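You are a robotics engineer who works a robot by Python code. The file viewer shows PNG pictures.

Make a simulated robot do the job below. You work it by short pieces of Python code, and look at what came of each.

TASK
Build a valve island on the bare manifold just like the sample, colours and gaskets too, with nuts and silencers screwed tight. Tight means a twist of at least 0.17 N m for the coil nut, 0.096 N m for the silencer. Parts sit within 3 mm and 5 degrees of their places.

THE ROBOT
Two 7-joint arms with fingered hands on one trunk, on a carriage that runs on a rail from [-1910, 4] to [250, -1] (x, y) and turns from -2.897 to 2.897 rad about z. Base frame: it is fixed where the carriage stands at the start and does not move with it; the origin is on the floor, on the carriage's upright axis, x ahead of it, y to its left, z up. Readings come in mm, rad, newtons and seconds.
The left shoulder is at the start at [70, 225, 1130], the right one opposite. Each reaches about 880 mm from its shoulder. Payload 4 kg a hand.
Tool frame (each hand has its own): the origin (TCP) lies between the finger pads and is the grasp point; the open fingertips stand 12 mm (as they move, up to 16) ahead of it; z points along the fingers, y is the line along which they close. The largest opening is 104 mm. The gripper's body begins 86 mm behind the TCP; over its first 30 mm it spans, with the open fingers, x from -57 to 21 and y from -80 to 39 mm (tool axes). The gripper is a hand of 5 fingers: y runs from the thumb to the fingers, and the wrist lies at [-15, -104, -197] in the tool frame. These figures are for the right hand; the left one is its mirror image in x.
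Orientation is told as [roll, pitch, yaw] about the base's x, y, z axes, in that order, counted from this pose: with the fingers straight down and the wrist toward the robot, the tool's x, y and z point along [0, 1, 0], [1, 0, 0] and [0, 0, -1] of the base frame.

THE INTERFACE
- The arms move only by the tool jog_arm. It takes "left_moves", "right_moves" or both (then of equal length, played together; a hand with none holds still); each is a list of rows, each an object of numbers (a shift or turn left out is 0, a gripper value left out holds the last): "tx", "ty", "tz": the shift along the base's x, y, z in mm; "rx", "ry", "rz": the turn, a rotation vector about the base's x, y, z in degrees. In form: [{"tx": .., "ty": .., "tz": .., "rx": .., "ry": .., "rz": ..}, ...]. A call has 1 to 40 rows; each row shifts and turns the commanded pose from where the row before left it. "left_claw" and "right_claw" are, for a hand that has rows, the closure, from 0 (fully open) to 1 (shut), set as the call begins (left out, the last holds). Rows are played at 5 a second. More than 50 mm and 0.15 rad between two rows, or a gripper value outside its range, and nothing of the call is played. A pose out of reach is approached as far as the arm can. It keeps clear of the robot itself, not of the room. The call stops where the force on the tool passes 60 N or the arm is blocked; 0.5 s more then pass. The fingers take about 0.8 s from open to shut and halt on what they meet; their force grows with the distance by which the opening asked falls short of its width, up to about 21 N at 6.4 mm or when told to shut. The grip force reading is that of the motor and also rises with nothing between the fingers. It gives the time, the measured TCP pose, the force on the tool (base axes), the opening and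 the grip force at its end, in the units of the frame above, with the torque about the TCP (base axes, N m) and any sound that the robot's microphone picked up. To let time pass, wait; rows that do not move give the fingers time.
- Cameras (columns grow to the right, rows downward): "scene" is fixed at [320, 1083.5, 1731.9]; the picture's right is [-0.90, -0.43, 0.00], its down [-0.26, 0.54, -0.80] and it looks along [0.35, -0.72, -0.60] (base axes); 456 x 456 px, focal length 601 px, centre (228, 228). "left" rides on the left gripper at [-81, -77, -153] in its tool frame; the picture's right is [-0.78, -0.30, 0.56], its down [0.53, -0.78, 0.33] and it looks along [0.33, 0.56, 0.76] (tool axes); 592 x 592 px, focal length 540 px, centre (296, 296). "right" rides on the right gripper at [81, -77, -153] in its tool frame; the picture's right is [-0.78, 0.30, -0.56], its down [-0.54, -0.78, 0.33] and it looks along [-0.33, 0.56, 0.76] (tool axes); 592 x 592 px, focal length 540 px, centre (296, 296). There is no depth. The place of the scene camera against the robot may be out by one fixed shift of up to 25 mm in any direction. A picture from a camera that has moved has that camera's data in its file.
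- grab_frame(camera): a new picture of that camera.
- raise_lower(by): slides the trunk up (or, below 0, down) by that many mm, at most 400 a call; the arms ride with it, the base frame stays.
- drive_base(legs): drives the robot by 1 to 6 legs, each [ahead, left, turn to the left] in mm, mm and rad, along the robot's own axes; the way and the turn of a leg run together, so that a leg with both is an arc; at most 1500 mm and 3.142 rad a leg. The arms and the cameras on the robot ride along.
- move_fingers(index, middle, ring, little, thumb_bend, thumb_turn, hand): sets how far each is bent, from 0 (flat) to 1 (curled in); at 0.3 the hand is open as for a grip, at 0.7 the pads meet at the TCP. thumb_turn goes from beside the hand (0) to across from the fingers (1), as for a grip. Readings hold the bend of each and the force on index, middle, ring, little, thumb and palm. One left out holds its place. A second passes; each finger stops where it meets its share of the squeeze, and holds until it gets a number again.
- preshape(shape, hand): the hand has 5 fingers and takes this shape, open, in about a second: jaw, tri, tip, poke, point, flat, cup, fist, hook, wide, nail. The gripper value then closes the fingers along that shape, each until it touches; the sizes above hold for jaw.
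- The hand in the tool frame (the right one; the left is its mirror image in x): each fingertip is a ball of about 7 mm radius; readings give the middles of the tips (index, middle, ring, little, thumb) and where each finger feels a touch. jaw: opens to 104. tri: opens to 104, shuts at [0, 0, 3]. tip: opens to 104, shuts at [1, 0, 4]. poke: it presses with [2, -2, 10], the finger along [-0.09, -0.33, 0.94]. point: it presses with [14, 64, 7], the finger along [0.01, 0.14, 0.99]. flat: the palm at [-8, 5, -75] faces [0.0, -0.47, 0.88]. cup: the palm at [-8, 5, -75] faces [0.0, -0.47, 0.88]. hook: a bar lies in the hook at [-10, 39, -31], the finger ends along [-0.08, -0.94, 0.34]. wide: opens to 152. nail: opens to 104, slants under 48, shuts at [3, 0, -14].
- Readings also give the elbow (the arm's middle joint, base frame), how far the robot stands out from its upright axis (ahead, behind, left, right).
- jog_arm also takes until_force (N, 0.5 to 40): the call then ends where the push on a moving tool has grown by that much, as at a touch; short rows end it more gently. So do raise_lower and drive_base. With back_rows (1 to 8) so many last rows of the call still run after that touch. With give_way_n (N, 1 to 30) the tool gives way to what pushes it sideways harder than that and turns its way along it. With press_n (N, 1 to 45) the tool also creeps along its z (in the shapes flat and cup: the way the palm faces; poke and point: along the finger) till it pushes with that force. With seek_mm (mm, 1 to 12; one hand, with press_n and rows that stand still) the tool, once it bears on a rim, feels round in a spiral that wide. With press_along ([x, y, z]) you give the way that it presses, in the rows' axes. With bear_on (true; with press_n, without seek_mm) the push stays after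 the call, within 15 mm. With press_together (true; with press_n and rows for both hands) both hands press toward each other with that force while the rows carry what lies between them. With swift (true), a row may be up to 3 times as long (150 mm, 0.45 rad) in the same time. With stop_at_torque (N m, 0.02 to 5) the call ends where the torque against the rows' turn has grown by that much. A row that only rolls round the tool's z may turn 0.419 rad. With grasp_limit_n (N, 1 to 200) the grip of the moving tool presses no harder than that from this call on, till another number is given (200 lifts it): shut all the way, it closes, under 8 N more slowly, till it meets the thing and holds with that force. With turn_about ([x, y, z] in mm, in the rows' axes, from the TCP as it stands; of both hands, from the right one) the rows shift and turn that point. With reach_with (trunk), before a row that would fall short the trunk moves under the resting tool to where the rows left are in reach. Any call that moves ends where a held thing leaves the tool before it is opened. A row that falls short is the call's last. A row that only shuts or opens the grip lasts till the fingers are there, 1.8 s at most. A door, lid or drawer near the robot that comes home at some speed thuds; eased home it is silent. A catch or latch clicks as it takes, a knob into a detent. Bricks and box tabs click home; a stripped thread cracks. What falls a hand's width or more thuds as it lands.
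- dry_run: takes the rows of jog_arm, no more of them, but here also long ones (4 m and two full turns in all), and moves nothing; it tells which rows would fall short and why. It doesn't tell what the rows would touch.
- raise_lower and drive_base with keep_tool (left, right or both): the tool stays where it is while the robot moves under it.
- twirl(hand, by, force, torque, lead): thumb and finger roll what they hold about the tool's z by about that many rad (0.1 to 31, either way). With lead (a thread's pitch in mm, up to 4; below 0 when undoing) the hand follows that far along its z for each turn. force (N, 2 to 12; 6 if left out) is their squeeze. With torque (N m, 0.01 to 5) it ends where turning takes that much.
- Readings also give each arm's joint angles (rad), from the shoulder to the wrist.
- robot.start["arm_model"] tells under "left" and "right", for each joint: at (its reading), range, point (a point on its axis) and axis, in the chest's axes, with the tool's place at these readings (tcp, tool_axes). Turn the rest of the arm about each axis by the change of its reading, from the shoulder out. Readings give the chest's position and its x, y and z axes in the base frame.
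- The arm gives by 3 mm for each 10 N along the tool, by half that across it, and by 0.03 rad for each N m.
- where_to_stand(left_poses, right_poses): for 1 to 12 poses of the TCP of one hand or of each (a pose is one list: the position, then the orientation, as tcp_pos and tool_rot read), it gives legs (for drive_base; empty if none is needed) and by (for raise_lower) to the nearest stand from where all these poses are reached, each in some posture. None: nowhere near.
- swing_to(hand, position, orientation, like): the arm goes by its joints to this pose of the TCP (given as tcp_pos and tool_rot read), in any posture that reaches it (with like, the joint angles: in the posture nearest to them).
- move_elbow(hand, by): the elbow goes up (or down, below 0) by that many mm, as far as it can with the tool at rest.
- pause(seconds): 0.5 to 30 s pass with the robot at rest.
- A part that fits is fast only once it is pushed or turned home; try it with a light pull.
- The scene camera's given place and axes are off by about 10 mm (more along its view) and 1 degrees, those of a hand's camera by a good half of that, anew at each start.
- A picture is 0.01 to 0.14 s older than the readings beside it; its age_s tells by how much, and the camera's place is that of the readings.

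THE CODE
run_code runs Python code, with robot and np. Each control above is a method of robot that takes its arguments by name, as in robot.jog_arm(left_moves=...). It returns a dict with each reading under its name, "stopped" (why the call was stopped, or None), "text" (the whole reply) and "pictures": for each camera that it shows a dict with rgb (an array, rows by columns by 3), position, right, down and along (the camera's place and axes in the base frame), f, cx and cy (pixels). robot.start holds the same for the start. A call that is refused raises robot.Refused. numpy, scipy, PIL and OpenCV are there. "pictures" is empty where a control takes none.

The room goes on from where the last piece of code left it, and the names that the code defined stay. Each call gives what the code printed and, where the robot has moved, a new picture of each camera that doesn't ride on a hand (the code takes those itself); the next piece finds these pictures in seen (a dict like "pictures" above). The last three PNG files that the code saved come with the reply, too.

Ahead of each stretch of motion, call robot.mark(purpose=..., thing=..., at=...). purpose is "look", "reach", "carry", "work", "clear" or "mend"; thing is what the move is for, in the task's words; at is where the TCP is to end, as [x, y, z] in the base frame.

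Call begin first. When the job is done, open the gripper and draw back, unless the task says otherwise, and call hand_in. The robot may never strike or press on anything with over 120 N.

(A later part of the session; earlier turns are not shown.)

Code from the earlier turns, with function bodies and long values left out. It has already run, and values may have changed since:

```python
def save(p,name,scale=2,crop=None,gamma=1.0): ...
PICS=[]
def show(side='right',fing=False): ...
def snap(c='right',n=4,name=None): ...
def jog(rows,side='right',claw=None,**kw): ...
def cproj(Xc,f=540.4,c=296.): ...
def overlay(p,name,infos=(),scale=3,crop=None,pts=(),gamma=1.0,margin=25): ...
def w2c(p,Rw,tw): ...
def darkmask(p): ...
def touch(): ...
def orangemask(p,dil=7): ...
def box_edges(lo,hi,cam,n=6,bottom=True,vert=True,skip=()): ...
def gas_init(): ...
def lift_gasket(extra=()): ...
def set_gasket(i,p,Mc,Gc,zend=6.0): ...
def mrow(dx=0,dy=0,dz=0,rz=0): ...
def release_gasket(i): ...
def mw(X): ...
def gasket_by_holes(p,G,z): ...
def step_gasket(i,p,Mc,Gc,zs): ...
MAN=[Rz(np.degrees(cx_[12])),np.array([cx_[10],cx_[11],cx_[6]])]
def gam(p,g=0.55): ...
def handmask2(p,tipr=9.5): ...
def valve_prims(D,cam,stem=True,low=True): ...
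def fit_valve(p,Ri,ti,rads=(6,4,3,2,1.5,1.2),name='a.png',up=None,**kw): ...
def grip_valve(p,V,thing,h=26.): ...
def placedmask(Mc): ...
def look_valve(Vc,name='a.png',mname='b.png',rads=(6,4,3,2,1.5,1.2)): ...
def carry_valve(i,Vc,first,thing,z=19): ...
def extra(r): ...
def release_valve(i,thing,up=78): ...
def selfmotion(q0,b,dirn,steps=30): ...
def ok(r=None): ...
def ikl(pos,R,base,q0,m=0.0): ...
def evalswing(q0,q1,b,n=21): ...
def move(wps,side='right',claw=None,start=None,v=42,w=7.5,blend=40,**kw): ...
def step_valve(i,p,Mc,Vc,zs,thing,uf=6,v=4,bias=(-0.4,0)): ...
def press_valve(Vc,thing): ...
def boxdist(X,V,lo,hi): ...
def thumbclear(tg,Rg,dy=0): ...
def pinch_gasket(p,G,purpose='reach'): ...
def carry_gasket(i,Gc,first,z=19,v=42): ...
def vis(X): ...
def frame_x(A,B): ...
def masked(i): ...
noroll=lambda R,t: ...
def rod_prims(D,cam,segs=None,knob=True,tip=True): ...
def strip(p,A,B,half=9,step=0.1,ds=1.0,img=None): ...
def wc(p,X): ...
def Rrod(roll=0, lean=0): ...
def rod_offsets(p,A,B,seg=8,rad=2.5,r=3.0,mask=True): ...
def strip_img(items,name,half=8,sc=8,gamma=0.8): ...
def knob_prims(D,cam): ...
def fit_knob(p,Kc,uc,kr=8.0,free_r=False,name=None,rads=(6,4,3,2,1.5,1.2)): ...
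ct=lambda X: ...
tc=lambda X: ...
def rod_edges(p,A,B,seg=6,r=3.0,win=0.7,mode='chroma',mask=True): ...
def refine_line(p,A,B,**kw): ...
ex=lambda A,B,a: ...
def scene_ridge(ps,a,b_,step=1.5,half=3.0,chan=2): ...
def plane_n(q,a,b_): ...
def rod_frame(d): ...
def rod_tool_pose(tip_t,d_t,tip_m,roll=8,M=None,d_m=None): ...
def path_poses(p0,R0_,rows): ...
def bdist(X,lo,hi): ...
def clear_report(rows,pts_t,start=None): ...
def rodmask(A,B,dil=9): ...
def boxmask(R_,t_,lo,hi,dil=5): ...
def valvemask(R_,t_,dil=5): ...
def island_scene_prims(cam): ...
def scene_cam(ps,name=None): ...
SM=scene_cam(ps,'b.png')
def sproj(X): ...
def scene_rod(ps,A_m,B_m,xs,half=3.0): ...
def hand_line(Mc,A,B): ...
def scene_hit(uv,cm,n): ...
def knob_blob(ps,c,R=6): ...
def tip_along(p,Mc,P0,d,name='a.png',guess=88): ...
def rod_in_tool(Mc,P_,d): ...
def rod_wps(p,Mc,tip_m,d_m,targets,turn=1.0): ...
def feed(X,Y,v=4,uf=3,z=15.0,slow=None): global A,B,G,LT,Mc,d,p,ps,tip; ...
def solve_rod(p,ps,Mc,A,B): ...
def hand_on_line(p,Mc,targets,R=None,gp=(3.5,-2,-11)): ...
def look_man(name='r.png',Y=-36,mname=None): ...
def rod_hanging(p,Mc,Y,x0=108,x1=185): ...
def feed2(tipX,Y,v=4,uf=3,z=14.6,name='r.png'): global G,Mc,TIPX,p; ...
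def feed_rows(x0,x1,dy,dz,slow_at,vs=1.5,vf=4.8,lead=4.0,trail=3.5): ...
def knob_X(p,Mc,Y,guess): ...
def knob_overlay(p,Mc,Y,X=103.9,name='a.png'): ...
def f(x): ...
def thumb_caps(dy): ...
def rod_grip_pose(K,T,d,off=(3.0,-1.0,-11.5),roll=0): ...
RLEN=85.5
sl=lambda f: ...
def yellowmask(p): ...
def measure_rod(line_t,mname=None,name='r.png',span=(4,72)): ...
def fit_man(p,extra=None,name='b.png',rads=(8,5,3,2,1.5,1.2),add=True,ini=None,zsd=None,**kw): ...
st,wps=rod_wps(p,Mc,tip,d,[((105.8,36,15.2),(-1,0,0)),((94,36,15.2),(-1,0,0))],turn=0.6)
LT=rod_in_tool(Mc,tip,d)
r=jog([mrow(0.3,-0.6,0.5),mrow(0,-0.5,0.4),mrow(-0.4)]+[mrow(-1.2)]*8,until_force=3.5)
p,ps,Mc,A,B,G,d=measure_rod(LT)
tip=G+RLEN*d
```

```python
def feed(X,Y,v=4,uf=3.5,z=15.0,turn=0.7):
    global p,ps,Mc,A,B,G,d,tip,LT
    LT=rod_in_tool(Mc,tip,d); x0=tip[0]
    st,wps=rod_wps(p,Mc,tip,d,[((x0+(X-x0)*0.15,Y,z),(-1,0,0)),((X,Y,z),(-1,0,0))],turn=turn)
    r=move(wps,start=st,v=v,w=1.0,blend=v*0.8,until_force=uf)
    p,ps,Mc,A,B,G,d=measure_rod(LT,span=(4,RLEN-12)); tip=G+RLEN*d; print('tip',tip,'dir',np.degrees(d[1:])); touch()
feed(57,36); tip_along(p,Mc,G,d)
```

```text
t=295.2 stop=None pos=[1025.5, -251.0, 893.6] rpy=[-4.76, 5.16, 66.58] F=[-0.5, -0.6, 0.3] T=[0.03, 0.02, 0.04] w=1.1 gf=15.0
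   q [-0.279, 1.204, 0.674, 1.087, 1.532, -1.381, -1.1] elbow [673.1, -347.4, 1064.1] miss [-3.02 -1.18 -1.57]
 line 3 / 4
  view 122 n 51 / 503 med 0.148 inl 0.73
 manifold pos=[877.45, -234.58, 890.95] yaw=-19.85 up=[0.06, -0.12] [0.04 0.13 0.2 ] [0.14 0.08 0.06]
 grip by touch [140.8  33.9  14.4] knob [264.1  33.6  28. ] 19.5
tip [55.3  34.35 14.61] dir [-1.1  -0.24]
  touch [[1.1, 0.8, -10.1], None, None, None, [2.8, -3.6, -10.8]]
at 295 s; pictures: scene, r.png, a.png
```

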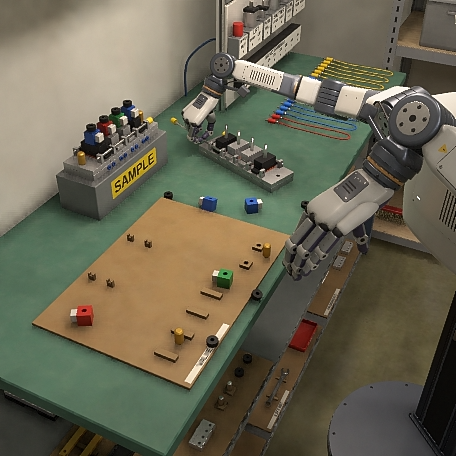

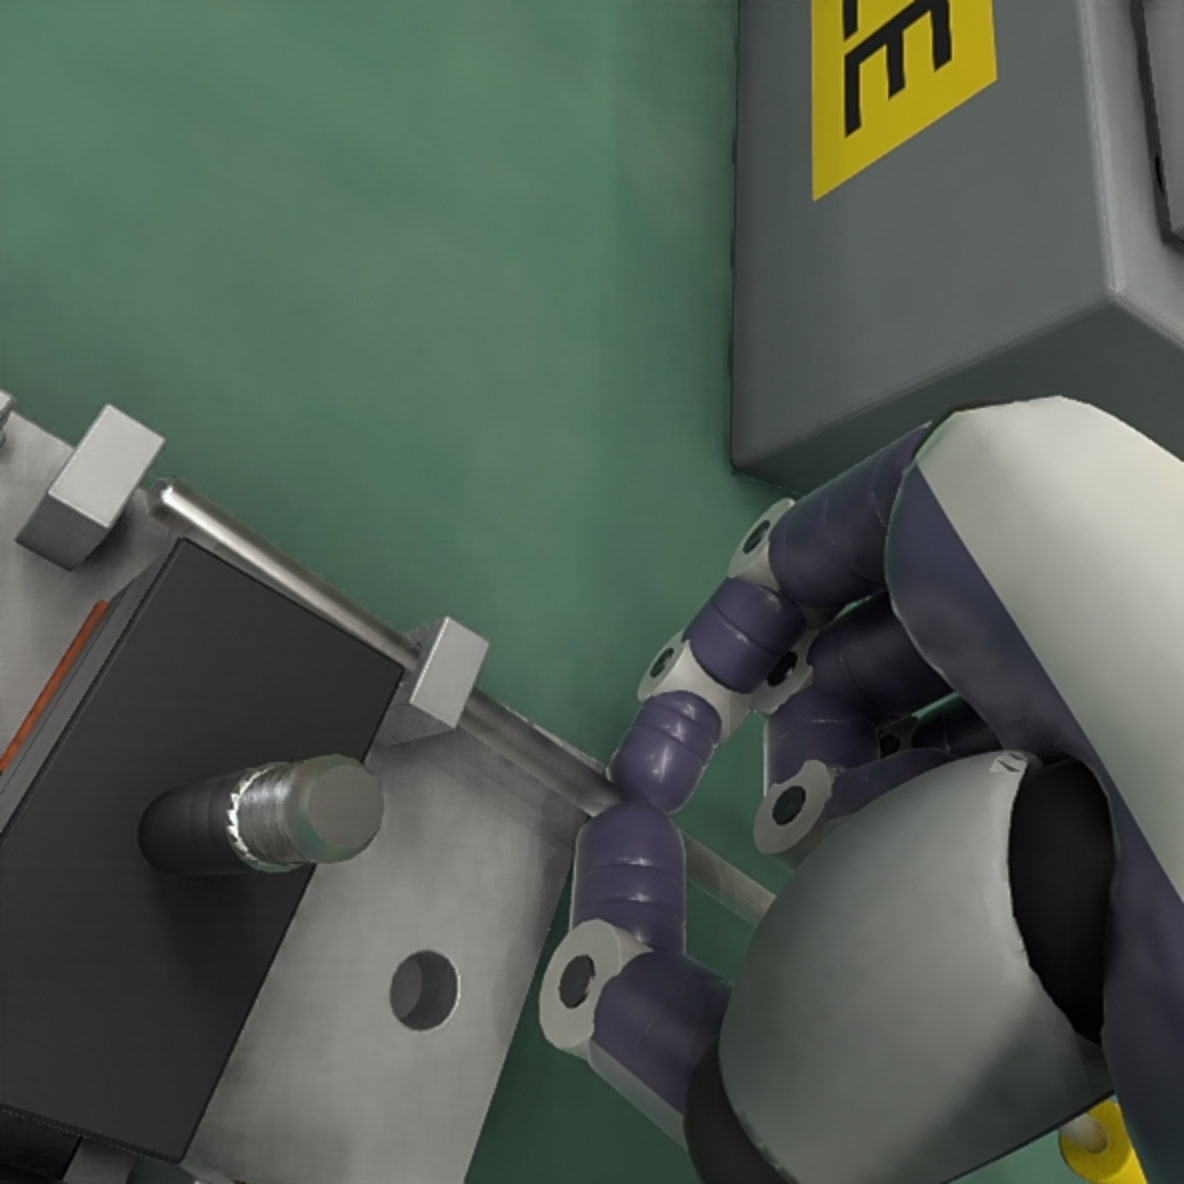

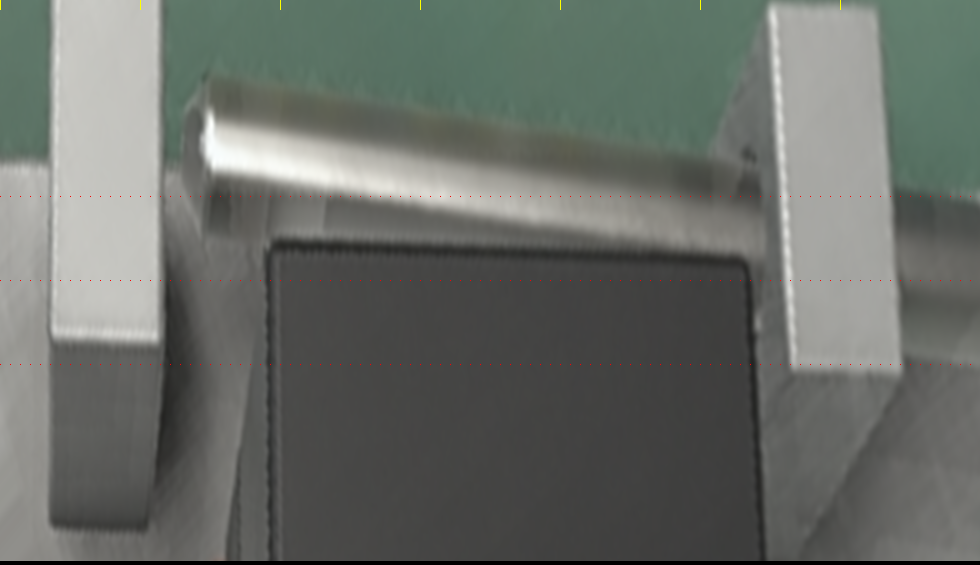

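```python
def rod_by_lug(p,Mc,Y,guess,name='a.png'):
    """rod through the first lug: line from its tip part and the pinch"""
    m=lambda X:Mc[0]@np.array(X,float)+Mc[1]; G=Mc[0].T@(tc((3.0,-2.5,-10.5))-Mc[1]); L=np.array([100,Y,14.8]); d=(L-G)/np.linalg.norm(L-G)
    q=dict(p); q['mask']=p['mask']|np.any([boxmask(*Mc,(x-4,Y-7,0),(x+4,Y+7,21.5),7) for x in(50,100)],0)
    A,B,ni,nn=refine_line(q,m(G+d*(RLEN-3)),m(G+d*10),rad=2.5,seg=5); Am,Bm,cm,n=hand_line(Mc,A,B)
    onp=lambda x,z:np.array([x,cm[1]-(n[0]*(x-cm[0])+n[2]*(z-cm[2]))/n[1],z]); strip_img([(p,A+(A-B)*0.15,B)],name,half=8,sc=12)
    return G,onp,ni,nn
G,onp,ni,nn=rod_by_lug(p,Mc,36,None); print(ni,nn,G,onp(G[0],G[2]),onp(100,14.8),onp(56,15.3))
ps=PICS[-1]; _,_,cm,n=hand_line(Mc,*[Mc[0]@x+Mc[1] for x in(onp(56,15.3),onp(140,14.2))]); kb,ar=knob_blob(ps,(173.5,120.5),5); print(kb,ar,scene_hit(kb,cm,n))
Kc,sd,inf=fit_knob(p,Mc[0]@onp(269,12.5)+Mc[1],Mc[0]@[-1,0.06,0],kr=7.7,rads=(8,6,4,3,2,1.5),name='b.png'); print(Mc[0].T@(Kc-Mc[1]))
```

```text
6 10 [141.29  33.32  14.04] [141.29  35.08  14.04] [100.    36.89  14.8 ] [56.   38.94 15.3 ]
[173.67 120.65] 19.49059 [274.54  25.23  21.19]
[272.48  29.43  13.11]
at 295 s; pictures: a.png, b.png
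```

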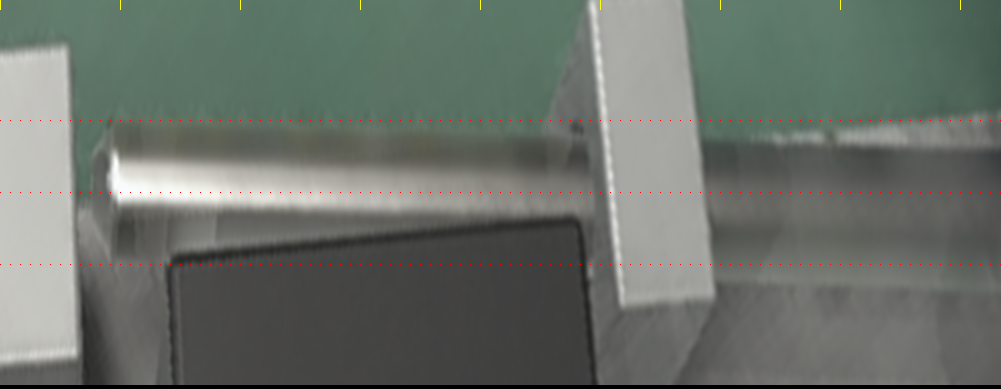

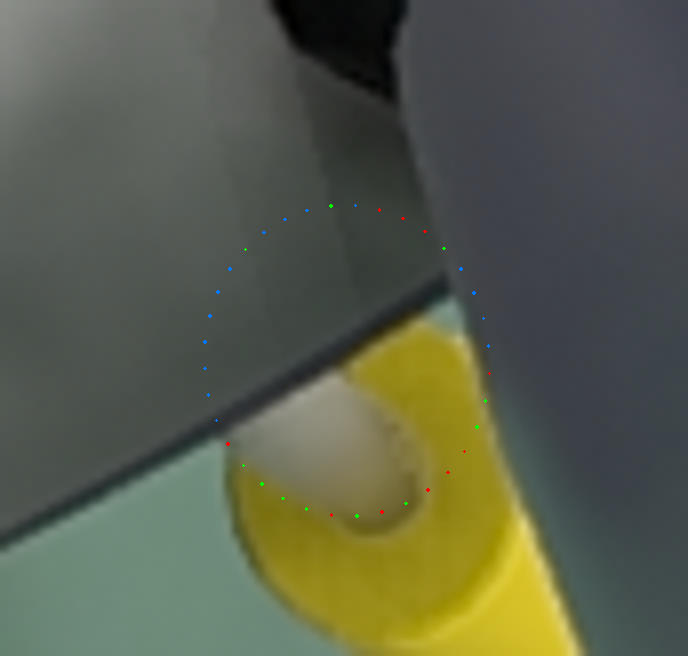

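```python
def mray(Mc,u,v): d=Mc[0].T@np.array([(u-296)/540.4,(v-296)/540.4,1]); return -Mc[0].T@Mc[1],d/np.linalg.norm(d)
def on_m(Mc,u,v,ax,val): o,d=mray(Mc,u,v); return o+d*(val-o[ax])/d[ax]
K0=on_m(Mc,548,569,0,269.); Kc,sd,inf=fit_knob(p,Mc[0]@K0+Mc[1],Mc[0]@[-1,0.07,0],kr=7.9,rads=(3,2,1.5),name='b.png'); Km=Mc[0].T@(Kc-Mc[1]); uvK=cproj(Kc); print(Km,uvK)
Tm=onp(56,15.3); cm=-Mc[0].T@Mc[1]
print('knob face at the right X',on_m(Mc,*uvK,0,268.6))
A=Mc[0]@(Tm+[0,0.05,0])+Mc[1]; _,_,cm,n=hand_line(Mc,A,Kc); onp=lambda x,z:np.array([x,cm[1]-(n[0]*(x-cm[0])+n[2]*(z-cm[2]))/n[1],z])
print('scene knob',scene_hit(kb,cm,n),'lug',onp(100,14.8),'grip',onp(G[0],G[2]),G)
strip_img([(p,A+(A-Kc)*0.04,A+(Kc-A)*0.42)],'a.png',half=8,sc=12); save(ps,'c.png',14,crop=(160,105,230,155))
```

```text
[277.25  24.88  12.11] [546.96 569.43]
knob face at the right X [268.6   23.31  17.29]
scene knob [278.5   22.06  18.62] lug [100.    36.13  14.8 ] grip [141.29  33.56  14.04] [141.29  33.32  14.04]
at 295 s; pictures: b.png, a.png, c.png
```

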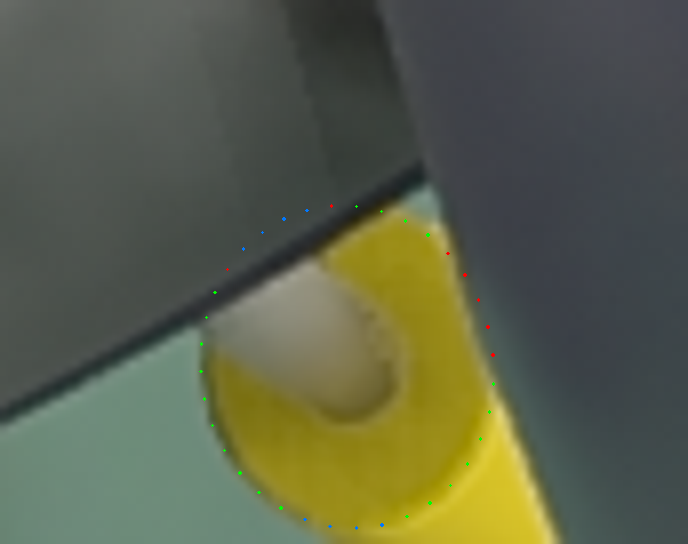

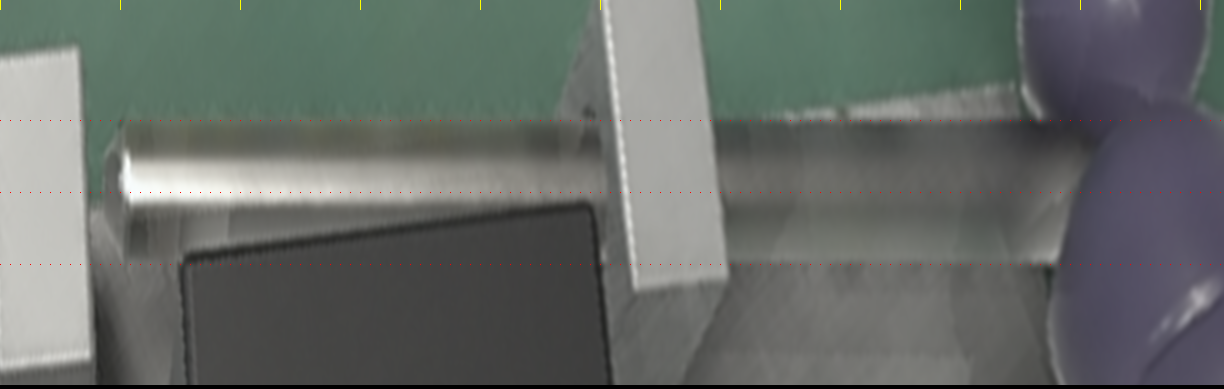

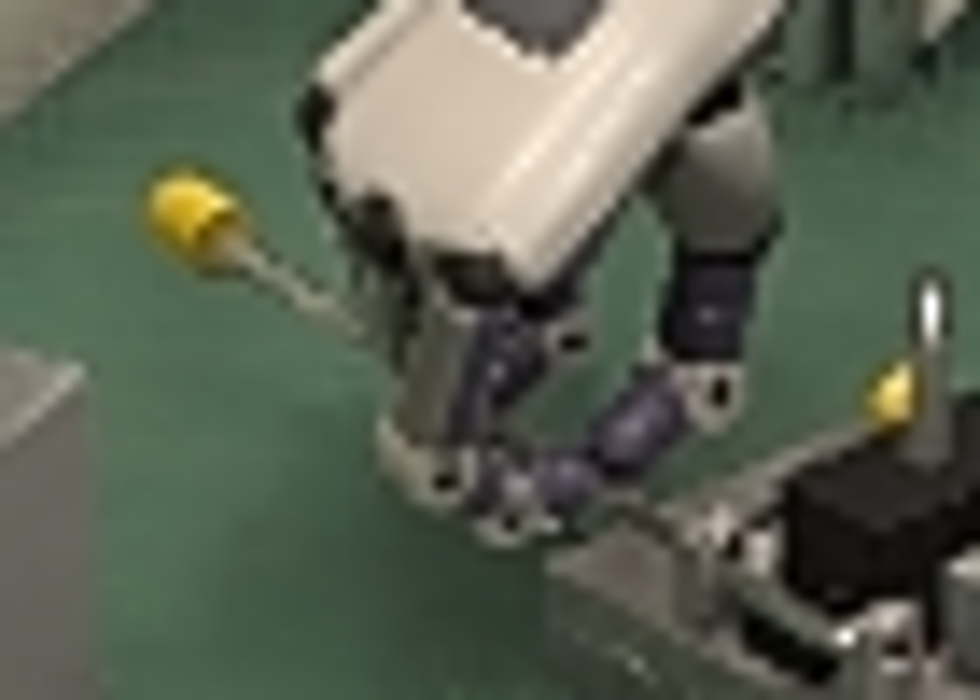

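```python
def rod_state(Y,name='a.png',tipguess=None):
    global p,ps,Mc
    p=snap('right',6); p['mask']=darkmask(p); ps=snap('scene',12); Mi=w2c(p,*MAN)
    Mc=fit_man(p,orangemask(p)|yellowmask(p)|placedmask(Mi)|boxmask(*Mi,(-110,-40,11),(125,-32,19),7)|boxmask(*Mi,(40,31,11),(150,41,19),7),name=None)
    G=Mc[0].T@(tc((3.0,-2.5,-10.5))-Mc[1]); m=lambda X:Mc[0]@np.array(X,float)+Mc[1]
    kb,ar=knob_blob(ps,sproj((G[0]+137,Y,15)),9); kb,ar=knob_blob(ps,kb,5); o=-SM[0].T@SM[1]; dd=SM[0].T@np.array([(kb[0]-228)/601.2,(kb[1]-228)/601.2,1]); K=o+dd*(G[0]+137-o[0])/dd[0]
    print('grip',np.round(G,1),'knob by scene at its X',np.round(K,1),round(ar,1))
    strip_img([(p,m((G[0]-RLEN-12,Y,14.9)),m((G[0]-3,Y,14.9)))],name,half=8,sc=12); return G,K,kb
r=jog([mrow(0.2,1.5,-0.2),mrow(0.2,1.4,-0.2)],until_force=4); show(); G,K,kb=rod_state(36); save(p,'r.png',2)
```

```text
t=295.9 stop=None pos=[1027.4, -250.5, 893.5] rpy=[-4.76, 5.27, 66.58] F=[-0.8, -0.4, -0.6] T=[0.02, 0.04, 0.07] w=1.1 gf=15.0
  view 124 n 44 / 503 med 0.147 inl 0.7
 manifold pos=[877.7, -234.64, 890.91] yaw=-20.06 up=[0.17, -0.03] [0.09 0.13 0.22] [0.18 0.09 0.06]
grip [141.6  35.3  13.8] knob by scene at its X [278.6  31.   17.2] 21.0
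at 296 s; pictures: scene, a.png, r.png
```

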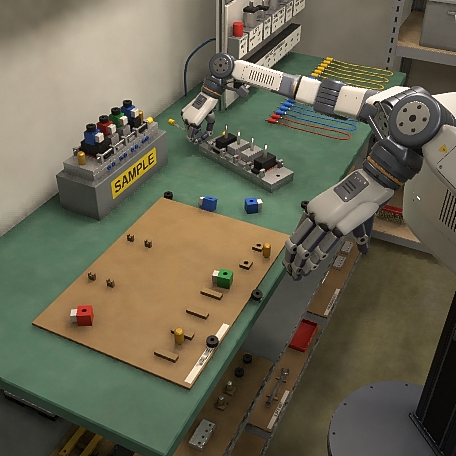

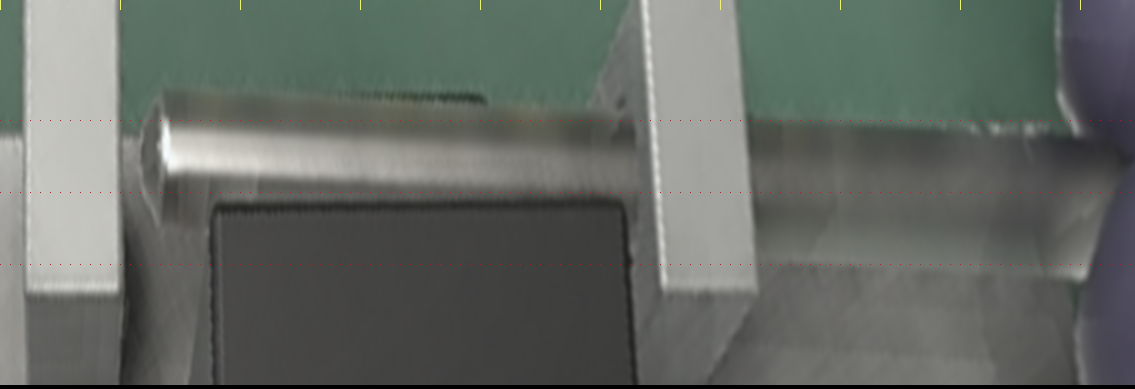

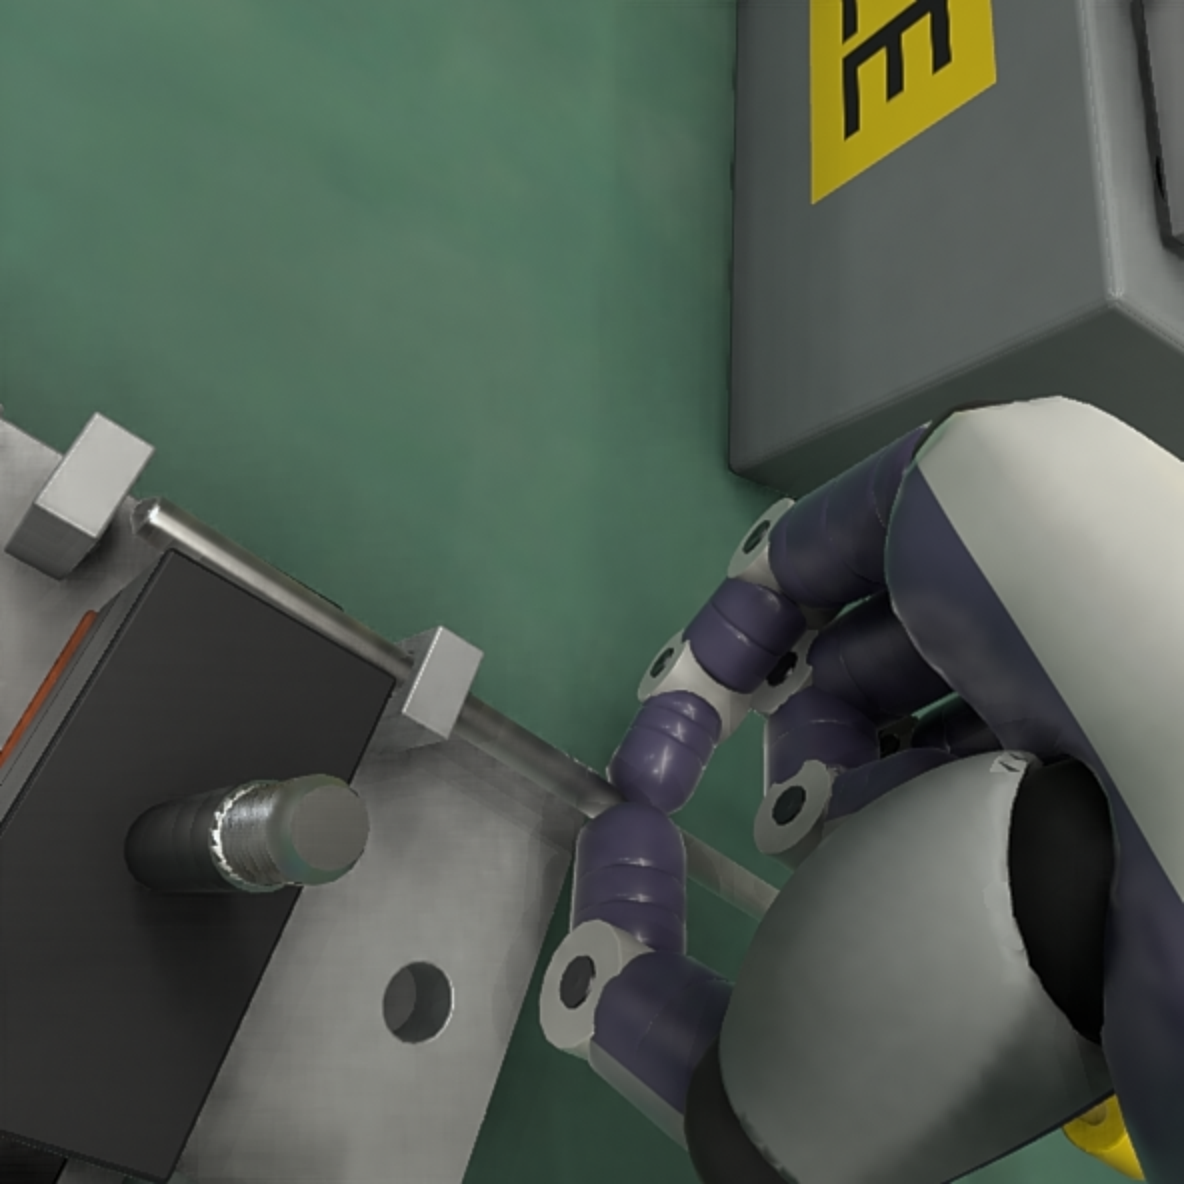

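```python
r=jog([mrow(0,0.8,-0.1),mrow(0,0.6,-0.1),mrow(-0.5)]+[mrow(-1.3,0.03)]*7,until_force=3.5); show(); extra(r); G,K,kb=rod_state(36); touch()
```

```text
t=298.0 stop=stopped in row 8 (right hand): the force on the tool changed by as much as was asked; the commanded pose now lies on the row's line, as far along as the tool got pos=[1025.3, -246.6, 893.9] rpy=[-4.76, 5.16, 66.69] F=[-0.3, -1.3, -0.7] T=[-0.01, 0.07, 0.04] w=1.4 gf=14.7
  >> ["stopped in row 8 (right hand): the force on the tool changed by as much as was asked; the commanded pose now lies on the row's line, as far along as the tool got"]
  view 126 n 45 / 503 med 0.281 inl 0.69
 manifold pos=[878.07, -234.52, 891.01] yaw=-20.07 up=[-0.04, -0.04] [0.05 0.11 0.21] [0.18 0.09 0.06]
grip [138.5  38.4  13.4] knob by scene at its X [275.5  46.   14. ] 23.2
  touch [[1.5, 1.2, -8.9], None, None, None, [2.6, -4.5, -10.6]]
at 298 s; pictures: scene, a.png
```

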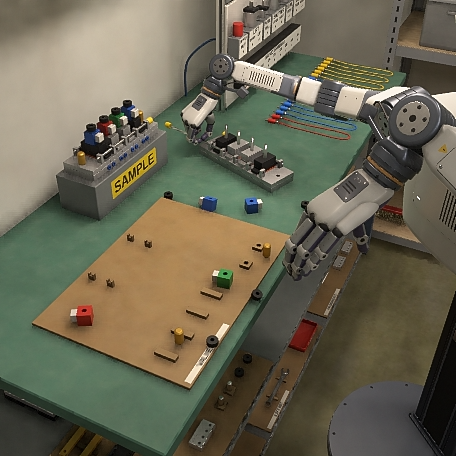

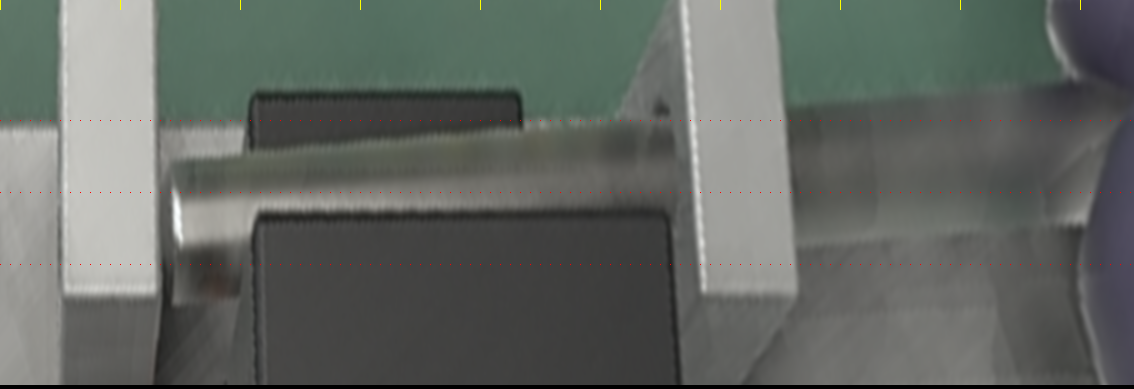

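```python
r=jog([mrow(0,-0.7,0.1),mrow(-0.2,-0.6,0.1),mrow(-0.4,-0.3)]+[mrow(-1.2,0)]*6,until_force=3.5); show(); extra(r); G,K,kb=rod_state(36); touch()
```

```text
t=300.1 stop=None pos=[1017.4, -244.4, 894.5] rpy=[-4.76, 5.16, 66.58] F=[-0.6, -0.8, -0.5] T=[0.01, 0.04, 0.02] w=1.3 gf=15.0
  >> []
  view 128 n 35 / 503 med 0.221 inl 0.71
 manifold pos=[878.03, -234.44, 890.97] yaw=-20.11 up=[0.02, -0.1] [0.06 0.12 0.22] [0.2  0.09 0.06]
grip [131.   37.2  14.4] knob by scene at its X [268.   41.3  17.9] 22.9
  touch [[1.0, 1.7, -8.9], None, None, None, [2.0, -4.3, -10.8]]
at 300 s; pictures: scene, a.png
```

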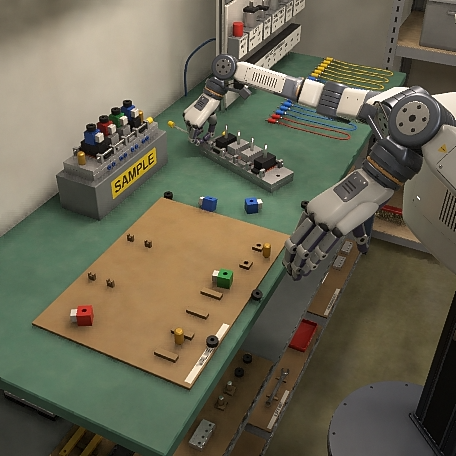

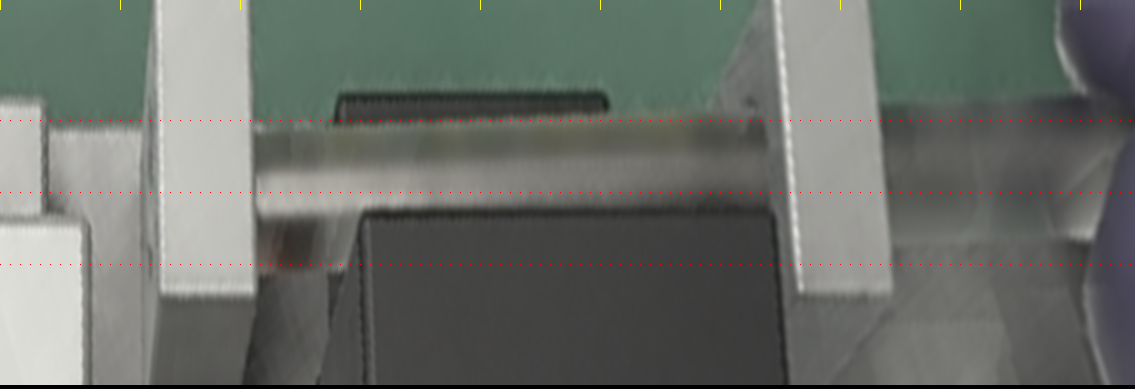

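```python
RODS=[-36,36]
st,wps=hand_on_line(p,Mc,[(128,36.4,14.4),(118,36.4,14.4)],gp=(3.0,-2.5,-10.5))
r=move(wps,start=st,v=4,blend=3,until_force=3.5)
def look_man(name='r.png',mname=None,gp=(3.0,-2.5,-10.5)):
    p=snap('right',4); p['mask']=darkmask(p); Mi=w2c(p,*MAN); m=orangemask(p)|placedmask(Mi)|yellowmask(p)
    for y in RODS: m|=boxmask(*Mi,(-110,y-3.5,11.5),(250 if y>0 else 125,y+3.5,18.5),5)
    Mc=fit_man(p,m,name=mname)
    if name: save(p,name,2)
    G=Mc[0].T@(tc(gp)-Mc[1]); print(' pinch point in manifold',np.round(G,2)); return p,Mc,G
p,Mc,G=look_man(name=None); TIPX=G[0]-RLEN-0.3; print('tip X',TIPX)
st,wps=hand_on_line(p,Mc,[(200,36.2,12.8)],gp=(3.0,-2.5,-10.5))
robot.mark(purpose='reach',thing='tie rod',at=[float(v) for v in wps[-1][0]])
r=jog([{}],claw=0.82); show()
r=move(wps,start=st,v=22,blend=14)
p,Mc,G=look_man()
onp=rod_hanging(p,Mc,36); ps=snap('scene',12); print(onp(103,14.3),[np.round(onp(G[0],z),2) for z in(14,13,12,11)])
S1=scene_rod(ps,onp(103,14.3),onp(197,12),np.arange(140,184,4)); A,B=[Mc[0]@x+Mc[1] for x in(onp(103,14.3),onp(197,12))]; _,_,cm,n=hand_line(Mc,A,B)
print(np.round([scene_hit(s,cm,n) for s in S1],1).T)
```

```text
t=301.4 stop=None pos=[1007.0, -241.8, 893.8] rpy=[-4.76, 5.27, 66.58] F=[0.7, -1.1, -0.2] T=[0.03, 0.06, 0.01] w=0.8 gf=14.8
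   q [-0.353, 1.143, 0.773, 1.218, 1.48, -1.403, -1.031] elbow [652.8, -351.2, 1049.8] miss [ 1.5  -0.84 -1.11]
  view 130 n 33 / 487 med 0.238 inl 0.88
 manifold pos=[877.91, -234.05, 891.08] yaw=-20.02 up=[-0.14, -0.02] [0.06 0.13 0.22] [0.18 0.09 0.06]
 pinch point in manifold [119.98  36.25  13.17]
tip X 34.1812822570607
t=302.8 stop=None pos=[1007.2, -241.7, 893.9] rpy=[-4.87, 5.27, 66.58] F=[0.0, 0.4, 0.4] T=[0.01, -0.02, 0.01] w=19.5 gf=0.1
t=304.3 stop=None pos=[1081.7, -267.8, 892.1] rpy=[-4.58, 5.27, 66.46] F=[0.4, -1.1, 0.6] T=[-0.05, 0.0, 0.0] w=19.4 gf=0.1
   q [0.494, 1.272, -0.003, 0.588, 1.524, -1.398, -1.349] elbow [732.7, -287.1, 1094.5] miss [-0.64  0.82 -1.86]
  view 131 n 27 / 503 med 0.052 inl 0.93
 manifold pos=[876.78, -234.95, 891.24] yaw=-20.03 up=[-0.16, 0.13] [0.09 0.2  0.22] [0.22 0.17 0.08]
 pinch point in manifold [199.62  38.1   11.26]
[103.    36.79  14.3 ] [array([199.62,  34.28,  14.  ]), array([199.62,  34.64,  13.  ]), array([199.62,  35.01,  12.  ]), array([199.62,  35.38,  11.  ])]
[[139.6 143.6 147.6 151.6 155.7 159.7 163.8 167.9 171.8 175.8 179.8]
 [ 35.7  35.6  35.5  35.5  35.4  35.4  35.5  35.5  35.3  35.3  35.1]
 [ 14.6  14.5  14.5  14.2  14.1  13.8  13.4  13.1  13.1  13.1  13.1]]
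at 304 s; pictures: scene, r.png
```

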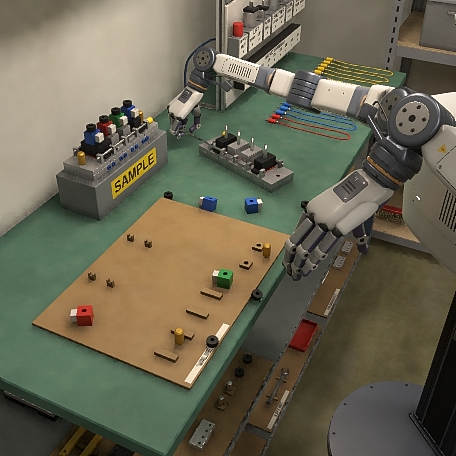

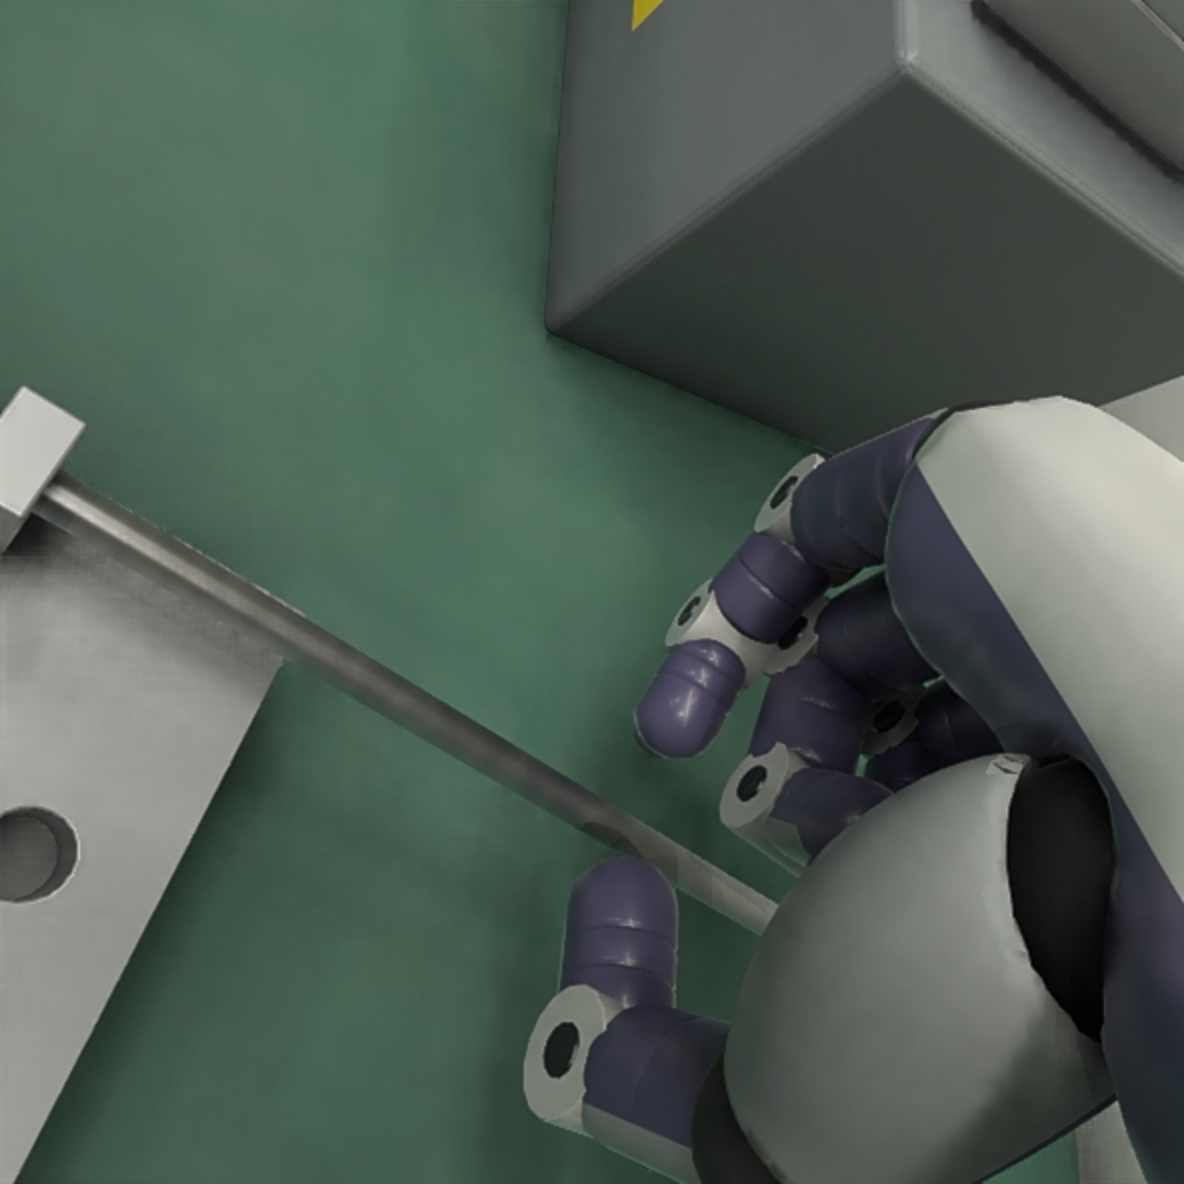

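```python
r=jog([mrow(1.0,-1.5,0.2),mrow(0.5,-1.0,0.2)]); r=jog([{}]*2,claw=1.0,grasp_limit_n=12); show(fing=True); touch()
p,Mc,G=look_man(name=None); GRIPD=G[0]-TIPX; print(GRIPD)
def feed2(tipX,Y,v=4,uf=3.5,z=14.6,name='r.png'):
    global p,Mc,G,TIPX
    X=tipX+GRIPD; st,wps=hand_on_line(p,Mc,[(G[0]+(X-G[0])*0.2,Y,z),(X,Y,z)],gp=(3.0,-2.5,-10.5))
    robot.mark(purpose='work',thing='tie rod',at=[float(v) for v in wps[-1][0]])
    r=move(wps,start=st,v=v,blend=v*0.8,until_force=uf); p,Mc,G=look_man(name=name); TIPX=G[0]-GRIPD; print('tip X',TIPX); touch()
feed2(8,36.2)
onp=rod_hanging(p,Mc,36,x0=106,x1=G[0]-14); print(onp(100,14.6),onp(G[0],G[2]),onp(4,14.6))
```

```text
t=307.2 stop=None pos=[1081.0, -271.4, 896.5] rpy=[-4.87, 5.21, 66.35] F=[0.0, 1.2, 3.4] T=[0.04, 0.04, 0.0] w=0.0 gf=11.4
  tips=[[5.3, 1.7, -15.5], [-7.5, -3.6, -54.8], [-25.6, -6.5, -62.1], [-35.3, -5.6, -68.5], [3.4, -8.3, -15.7]] ff=[0.0, 0.0, 0.1, 0.0, 0.1, 0.0] bend=[0.77, 0.98, 1.0, 1.0, 1.0, 1.0] q=[0.508, 1.276, -0.007, 0.576, 1.518, -1.405, -1.36] elbow=[730.2, -291.1, 1097.4]
  touch None
  view 133 n 29 / 503 med 0.072 inl 0.93
 manifold pos=[877.41, -234.24, 891.09] yaw=-20.08 up=[0.02, -0.02] [0.05 0.15 0.24] [0.22 0.1  0.07]
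 pinch point in manifold [200.44  33.7   15.83]
166.2568184260309
t=309.1 stop=None pos=[1056.2, -260.2, 896.0] rpy=[-4.87, 5.33, 66.35] F=[0.7, 0.1, 2.6] T=[0.01, 0.05, 0.04] w=0.0 gf=12.2
   q [-0.049, 1.332, 0.316, 0.857, 1.696, -1.314, -1.215] elbow [700.6, -329.8, 1099.5] miss [-1.49  0.    0.78]
  view 134 n 42 / 487 med 0.124 inl 0.86
 manifold pos=[877.56, -233.94, 890.99] yaw=-20.04 up=[0.28, -0.15] [0.05 0.19 0.21] [0.19 0.09 0.09]
 pinch point in manifold [173.35  35.47  16.55]
tip X 7.092586602448648
  touch None
[100.    36.17  14.6 ] [173.35  35.11  16.55] [ 4.   36.61 14.6 ]
at 309 s; pictures: scene, r.png
```

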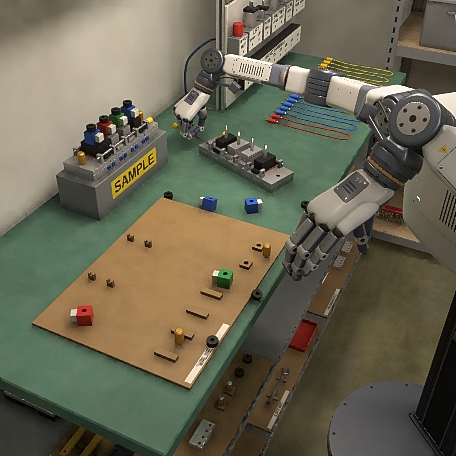

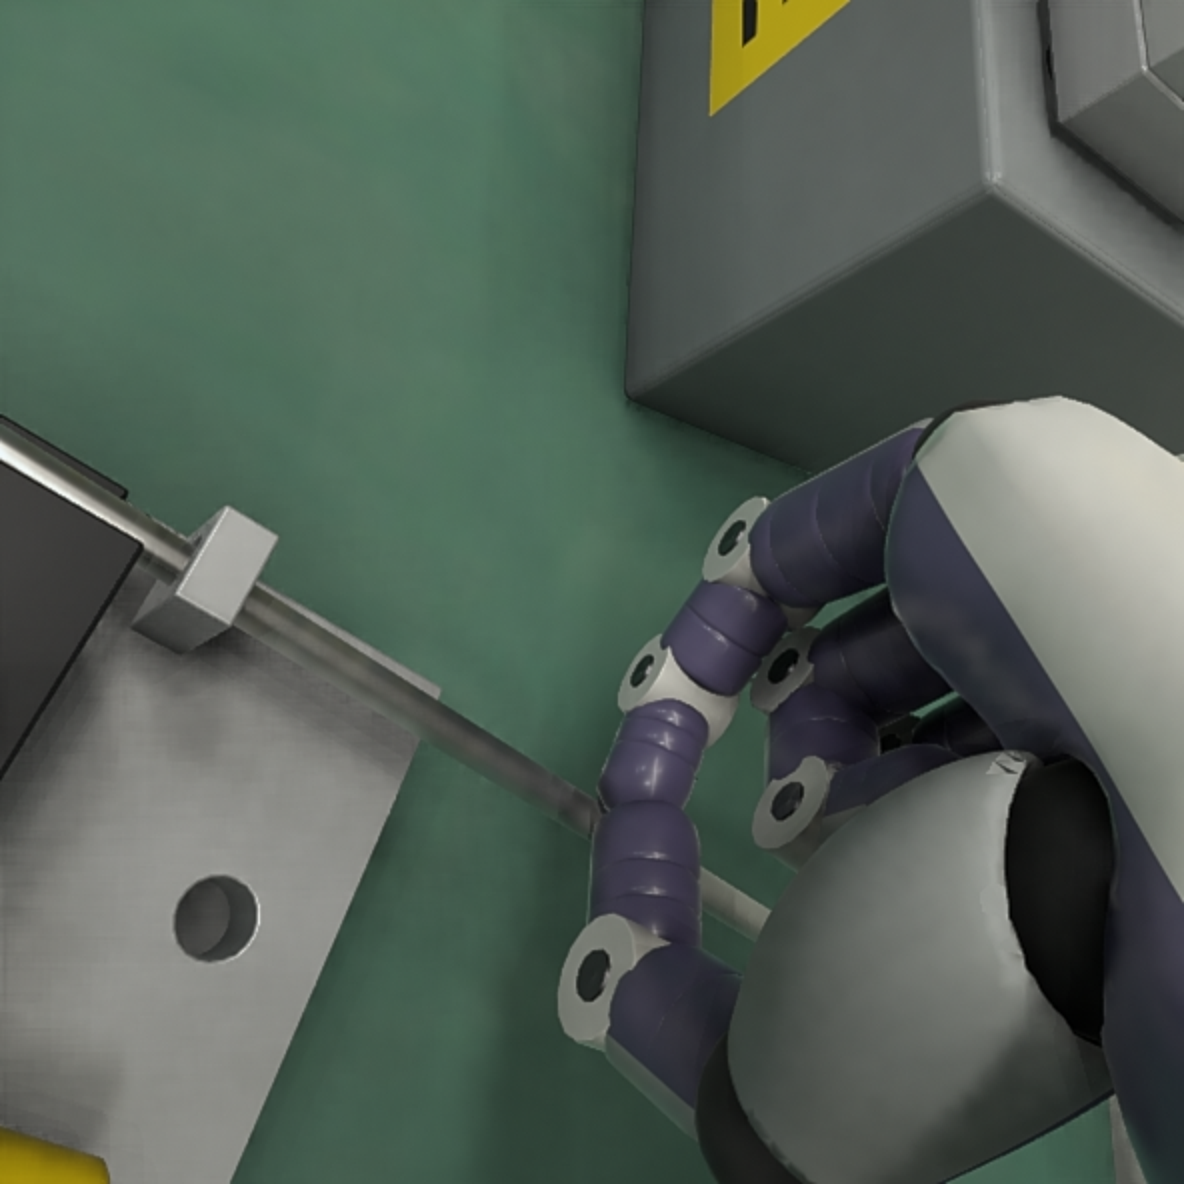

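```python
robot.mark(purpose='mend',thing='tie rod',at=[float(v) for v in mw((200,36,0))])
ps0=snap('scene',12)
r=jog([{}],claw=0.82); show(fing=True)
p,Mc,G=look_man(); ps=snap('scene',12)
onp=rod_hanging(p,Mc,36,x0=106,x1=185); print(onp(103,14.3),[np.round(onp(G[0],z),2) for z in(14,13,12,11,10)])
A,B=[Mc[0]@x+Mc[1] for x in(onp(103,14.3),onp(197,12))]; _,_,cm,n=hand_line(Mc,A,B)
for q in (ps0,ps):
    kb,ar=knob_blob(q,(176,125),8); kb,ar=knob_blob(q,kb,5); print(kb,ar,scene_hit(kb,cm,n))
overlay(ps,'b.png',pts=[sproj((x,36,14.9)) for x in(104,140,180,220,256)],crop=(160,105,260,175),scale=11)
```

```text
t=310.5 stop=None pos=[1056.1, -260.3, 894.8] rpy=[-4.87, 5.33, 66.46] F=[-0.4, -0.2, -0.2] T=[0.01, -0.02, 0.0] w=18.1 gf=0.1
  tips=[[3.0, 15.4, -13.4], [-7.3, -4.6, -47.8], [-24.8, -6.8, -55.0], [-37.6, -6.1, -62.2], [2.9, -17.2, -15.0]] ff=[0.0, 0.0, 0.0, 0.0, 0.0, 0.0] bend=[0.72, 0.93, 0.95, 0.97, 0.5, 1.0] q=[-0.051, 1.328, 0.316, 0.857, 1.696, -1.312, -1.218] elbow=[696.6, -329.4, 1093.1]
  view 136 n 41 / 487 med 0.106 inl 0.88
 manifold pos=[877.7, -233.88, 890.96] yaw=-19.88 up=[-0.1, -0.09] [0.06 0.18 0.22] [0.18 0.09 0.09]
 pinch point in manifold [173.23  34.56  14.42]
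[103.    35.29  14.3 ] [array([173.23,  32.99,  14.  ]), array([173.23,  33.36,  13.  ]), array([173.23,  33.74,  12.  ]), array([173.23,  34.11,  11.  ]), array([173.23,  34.49,  10.  ])]
[175.55 126.37] 18.491556 [259.17  31.43  10.28]
[174.51 126.19] 8.737869 [263.78  31.68   9.2 ]
at 310 s; pictures: scene, r.png, b.png
```

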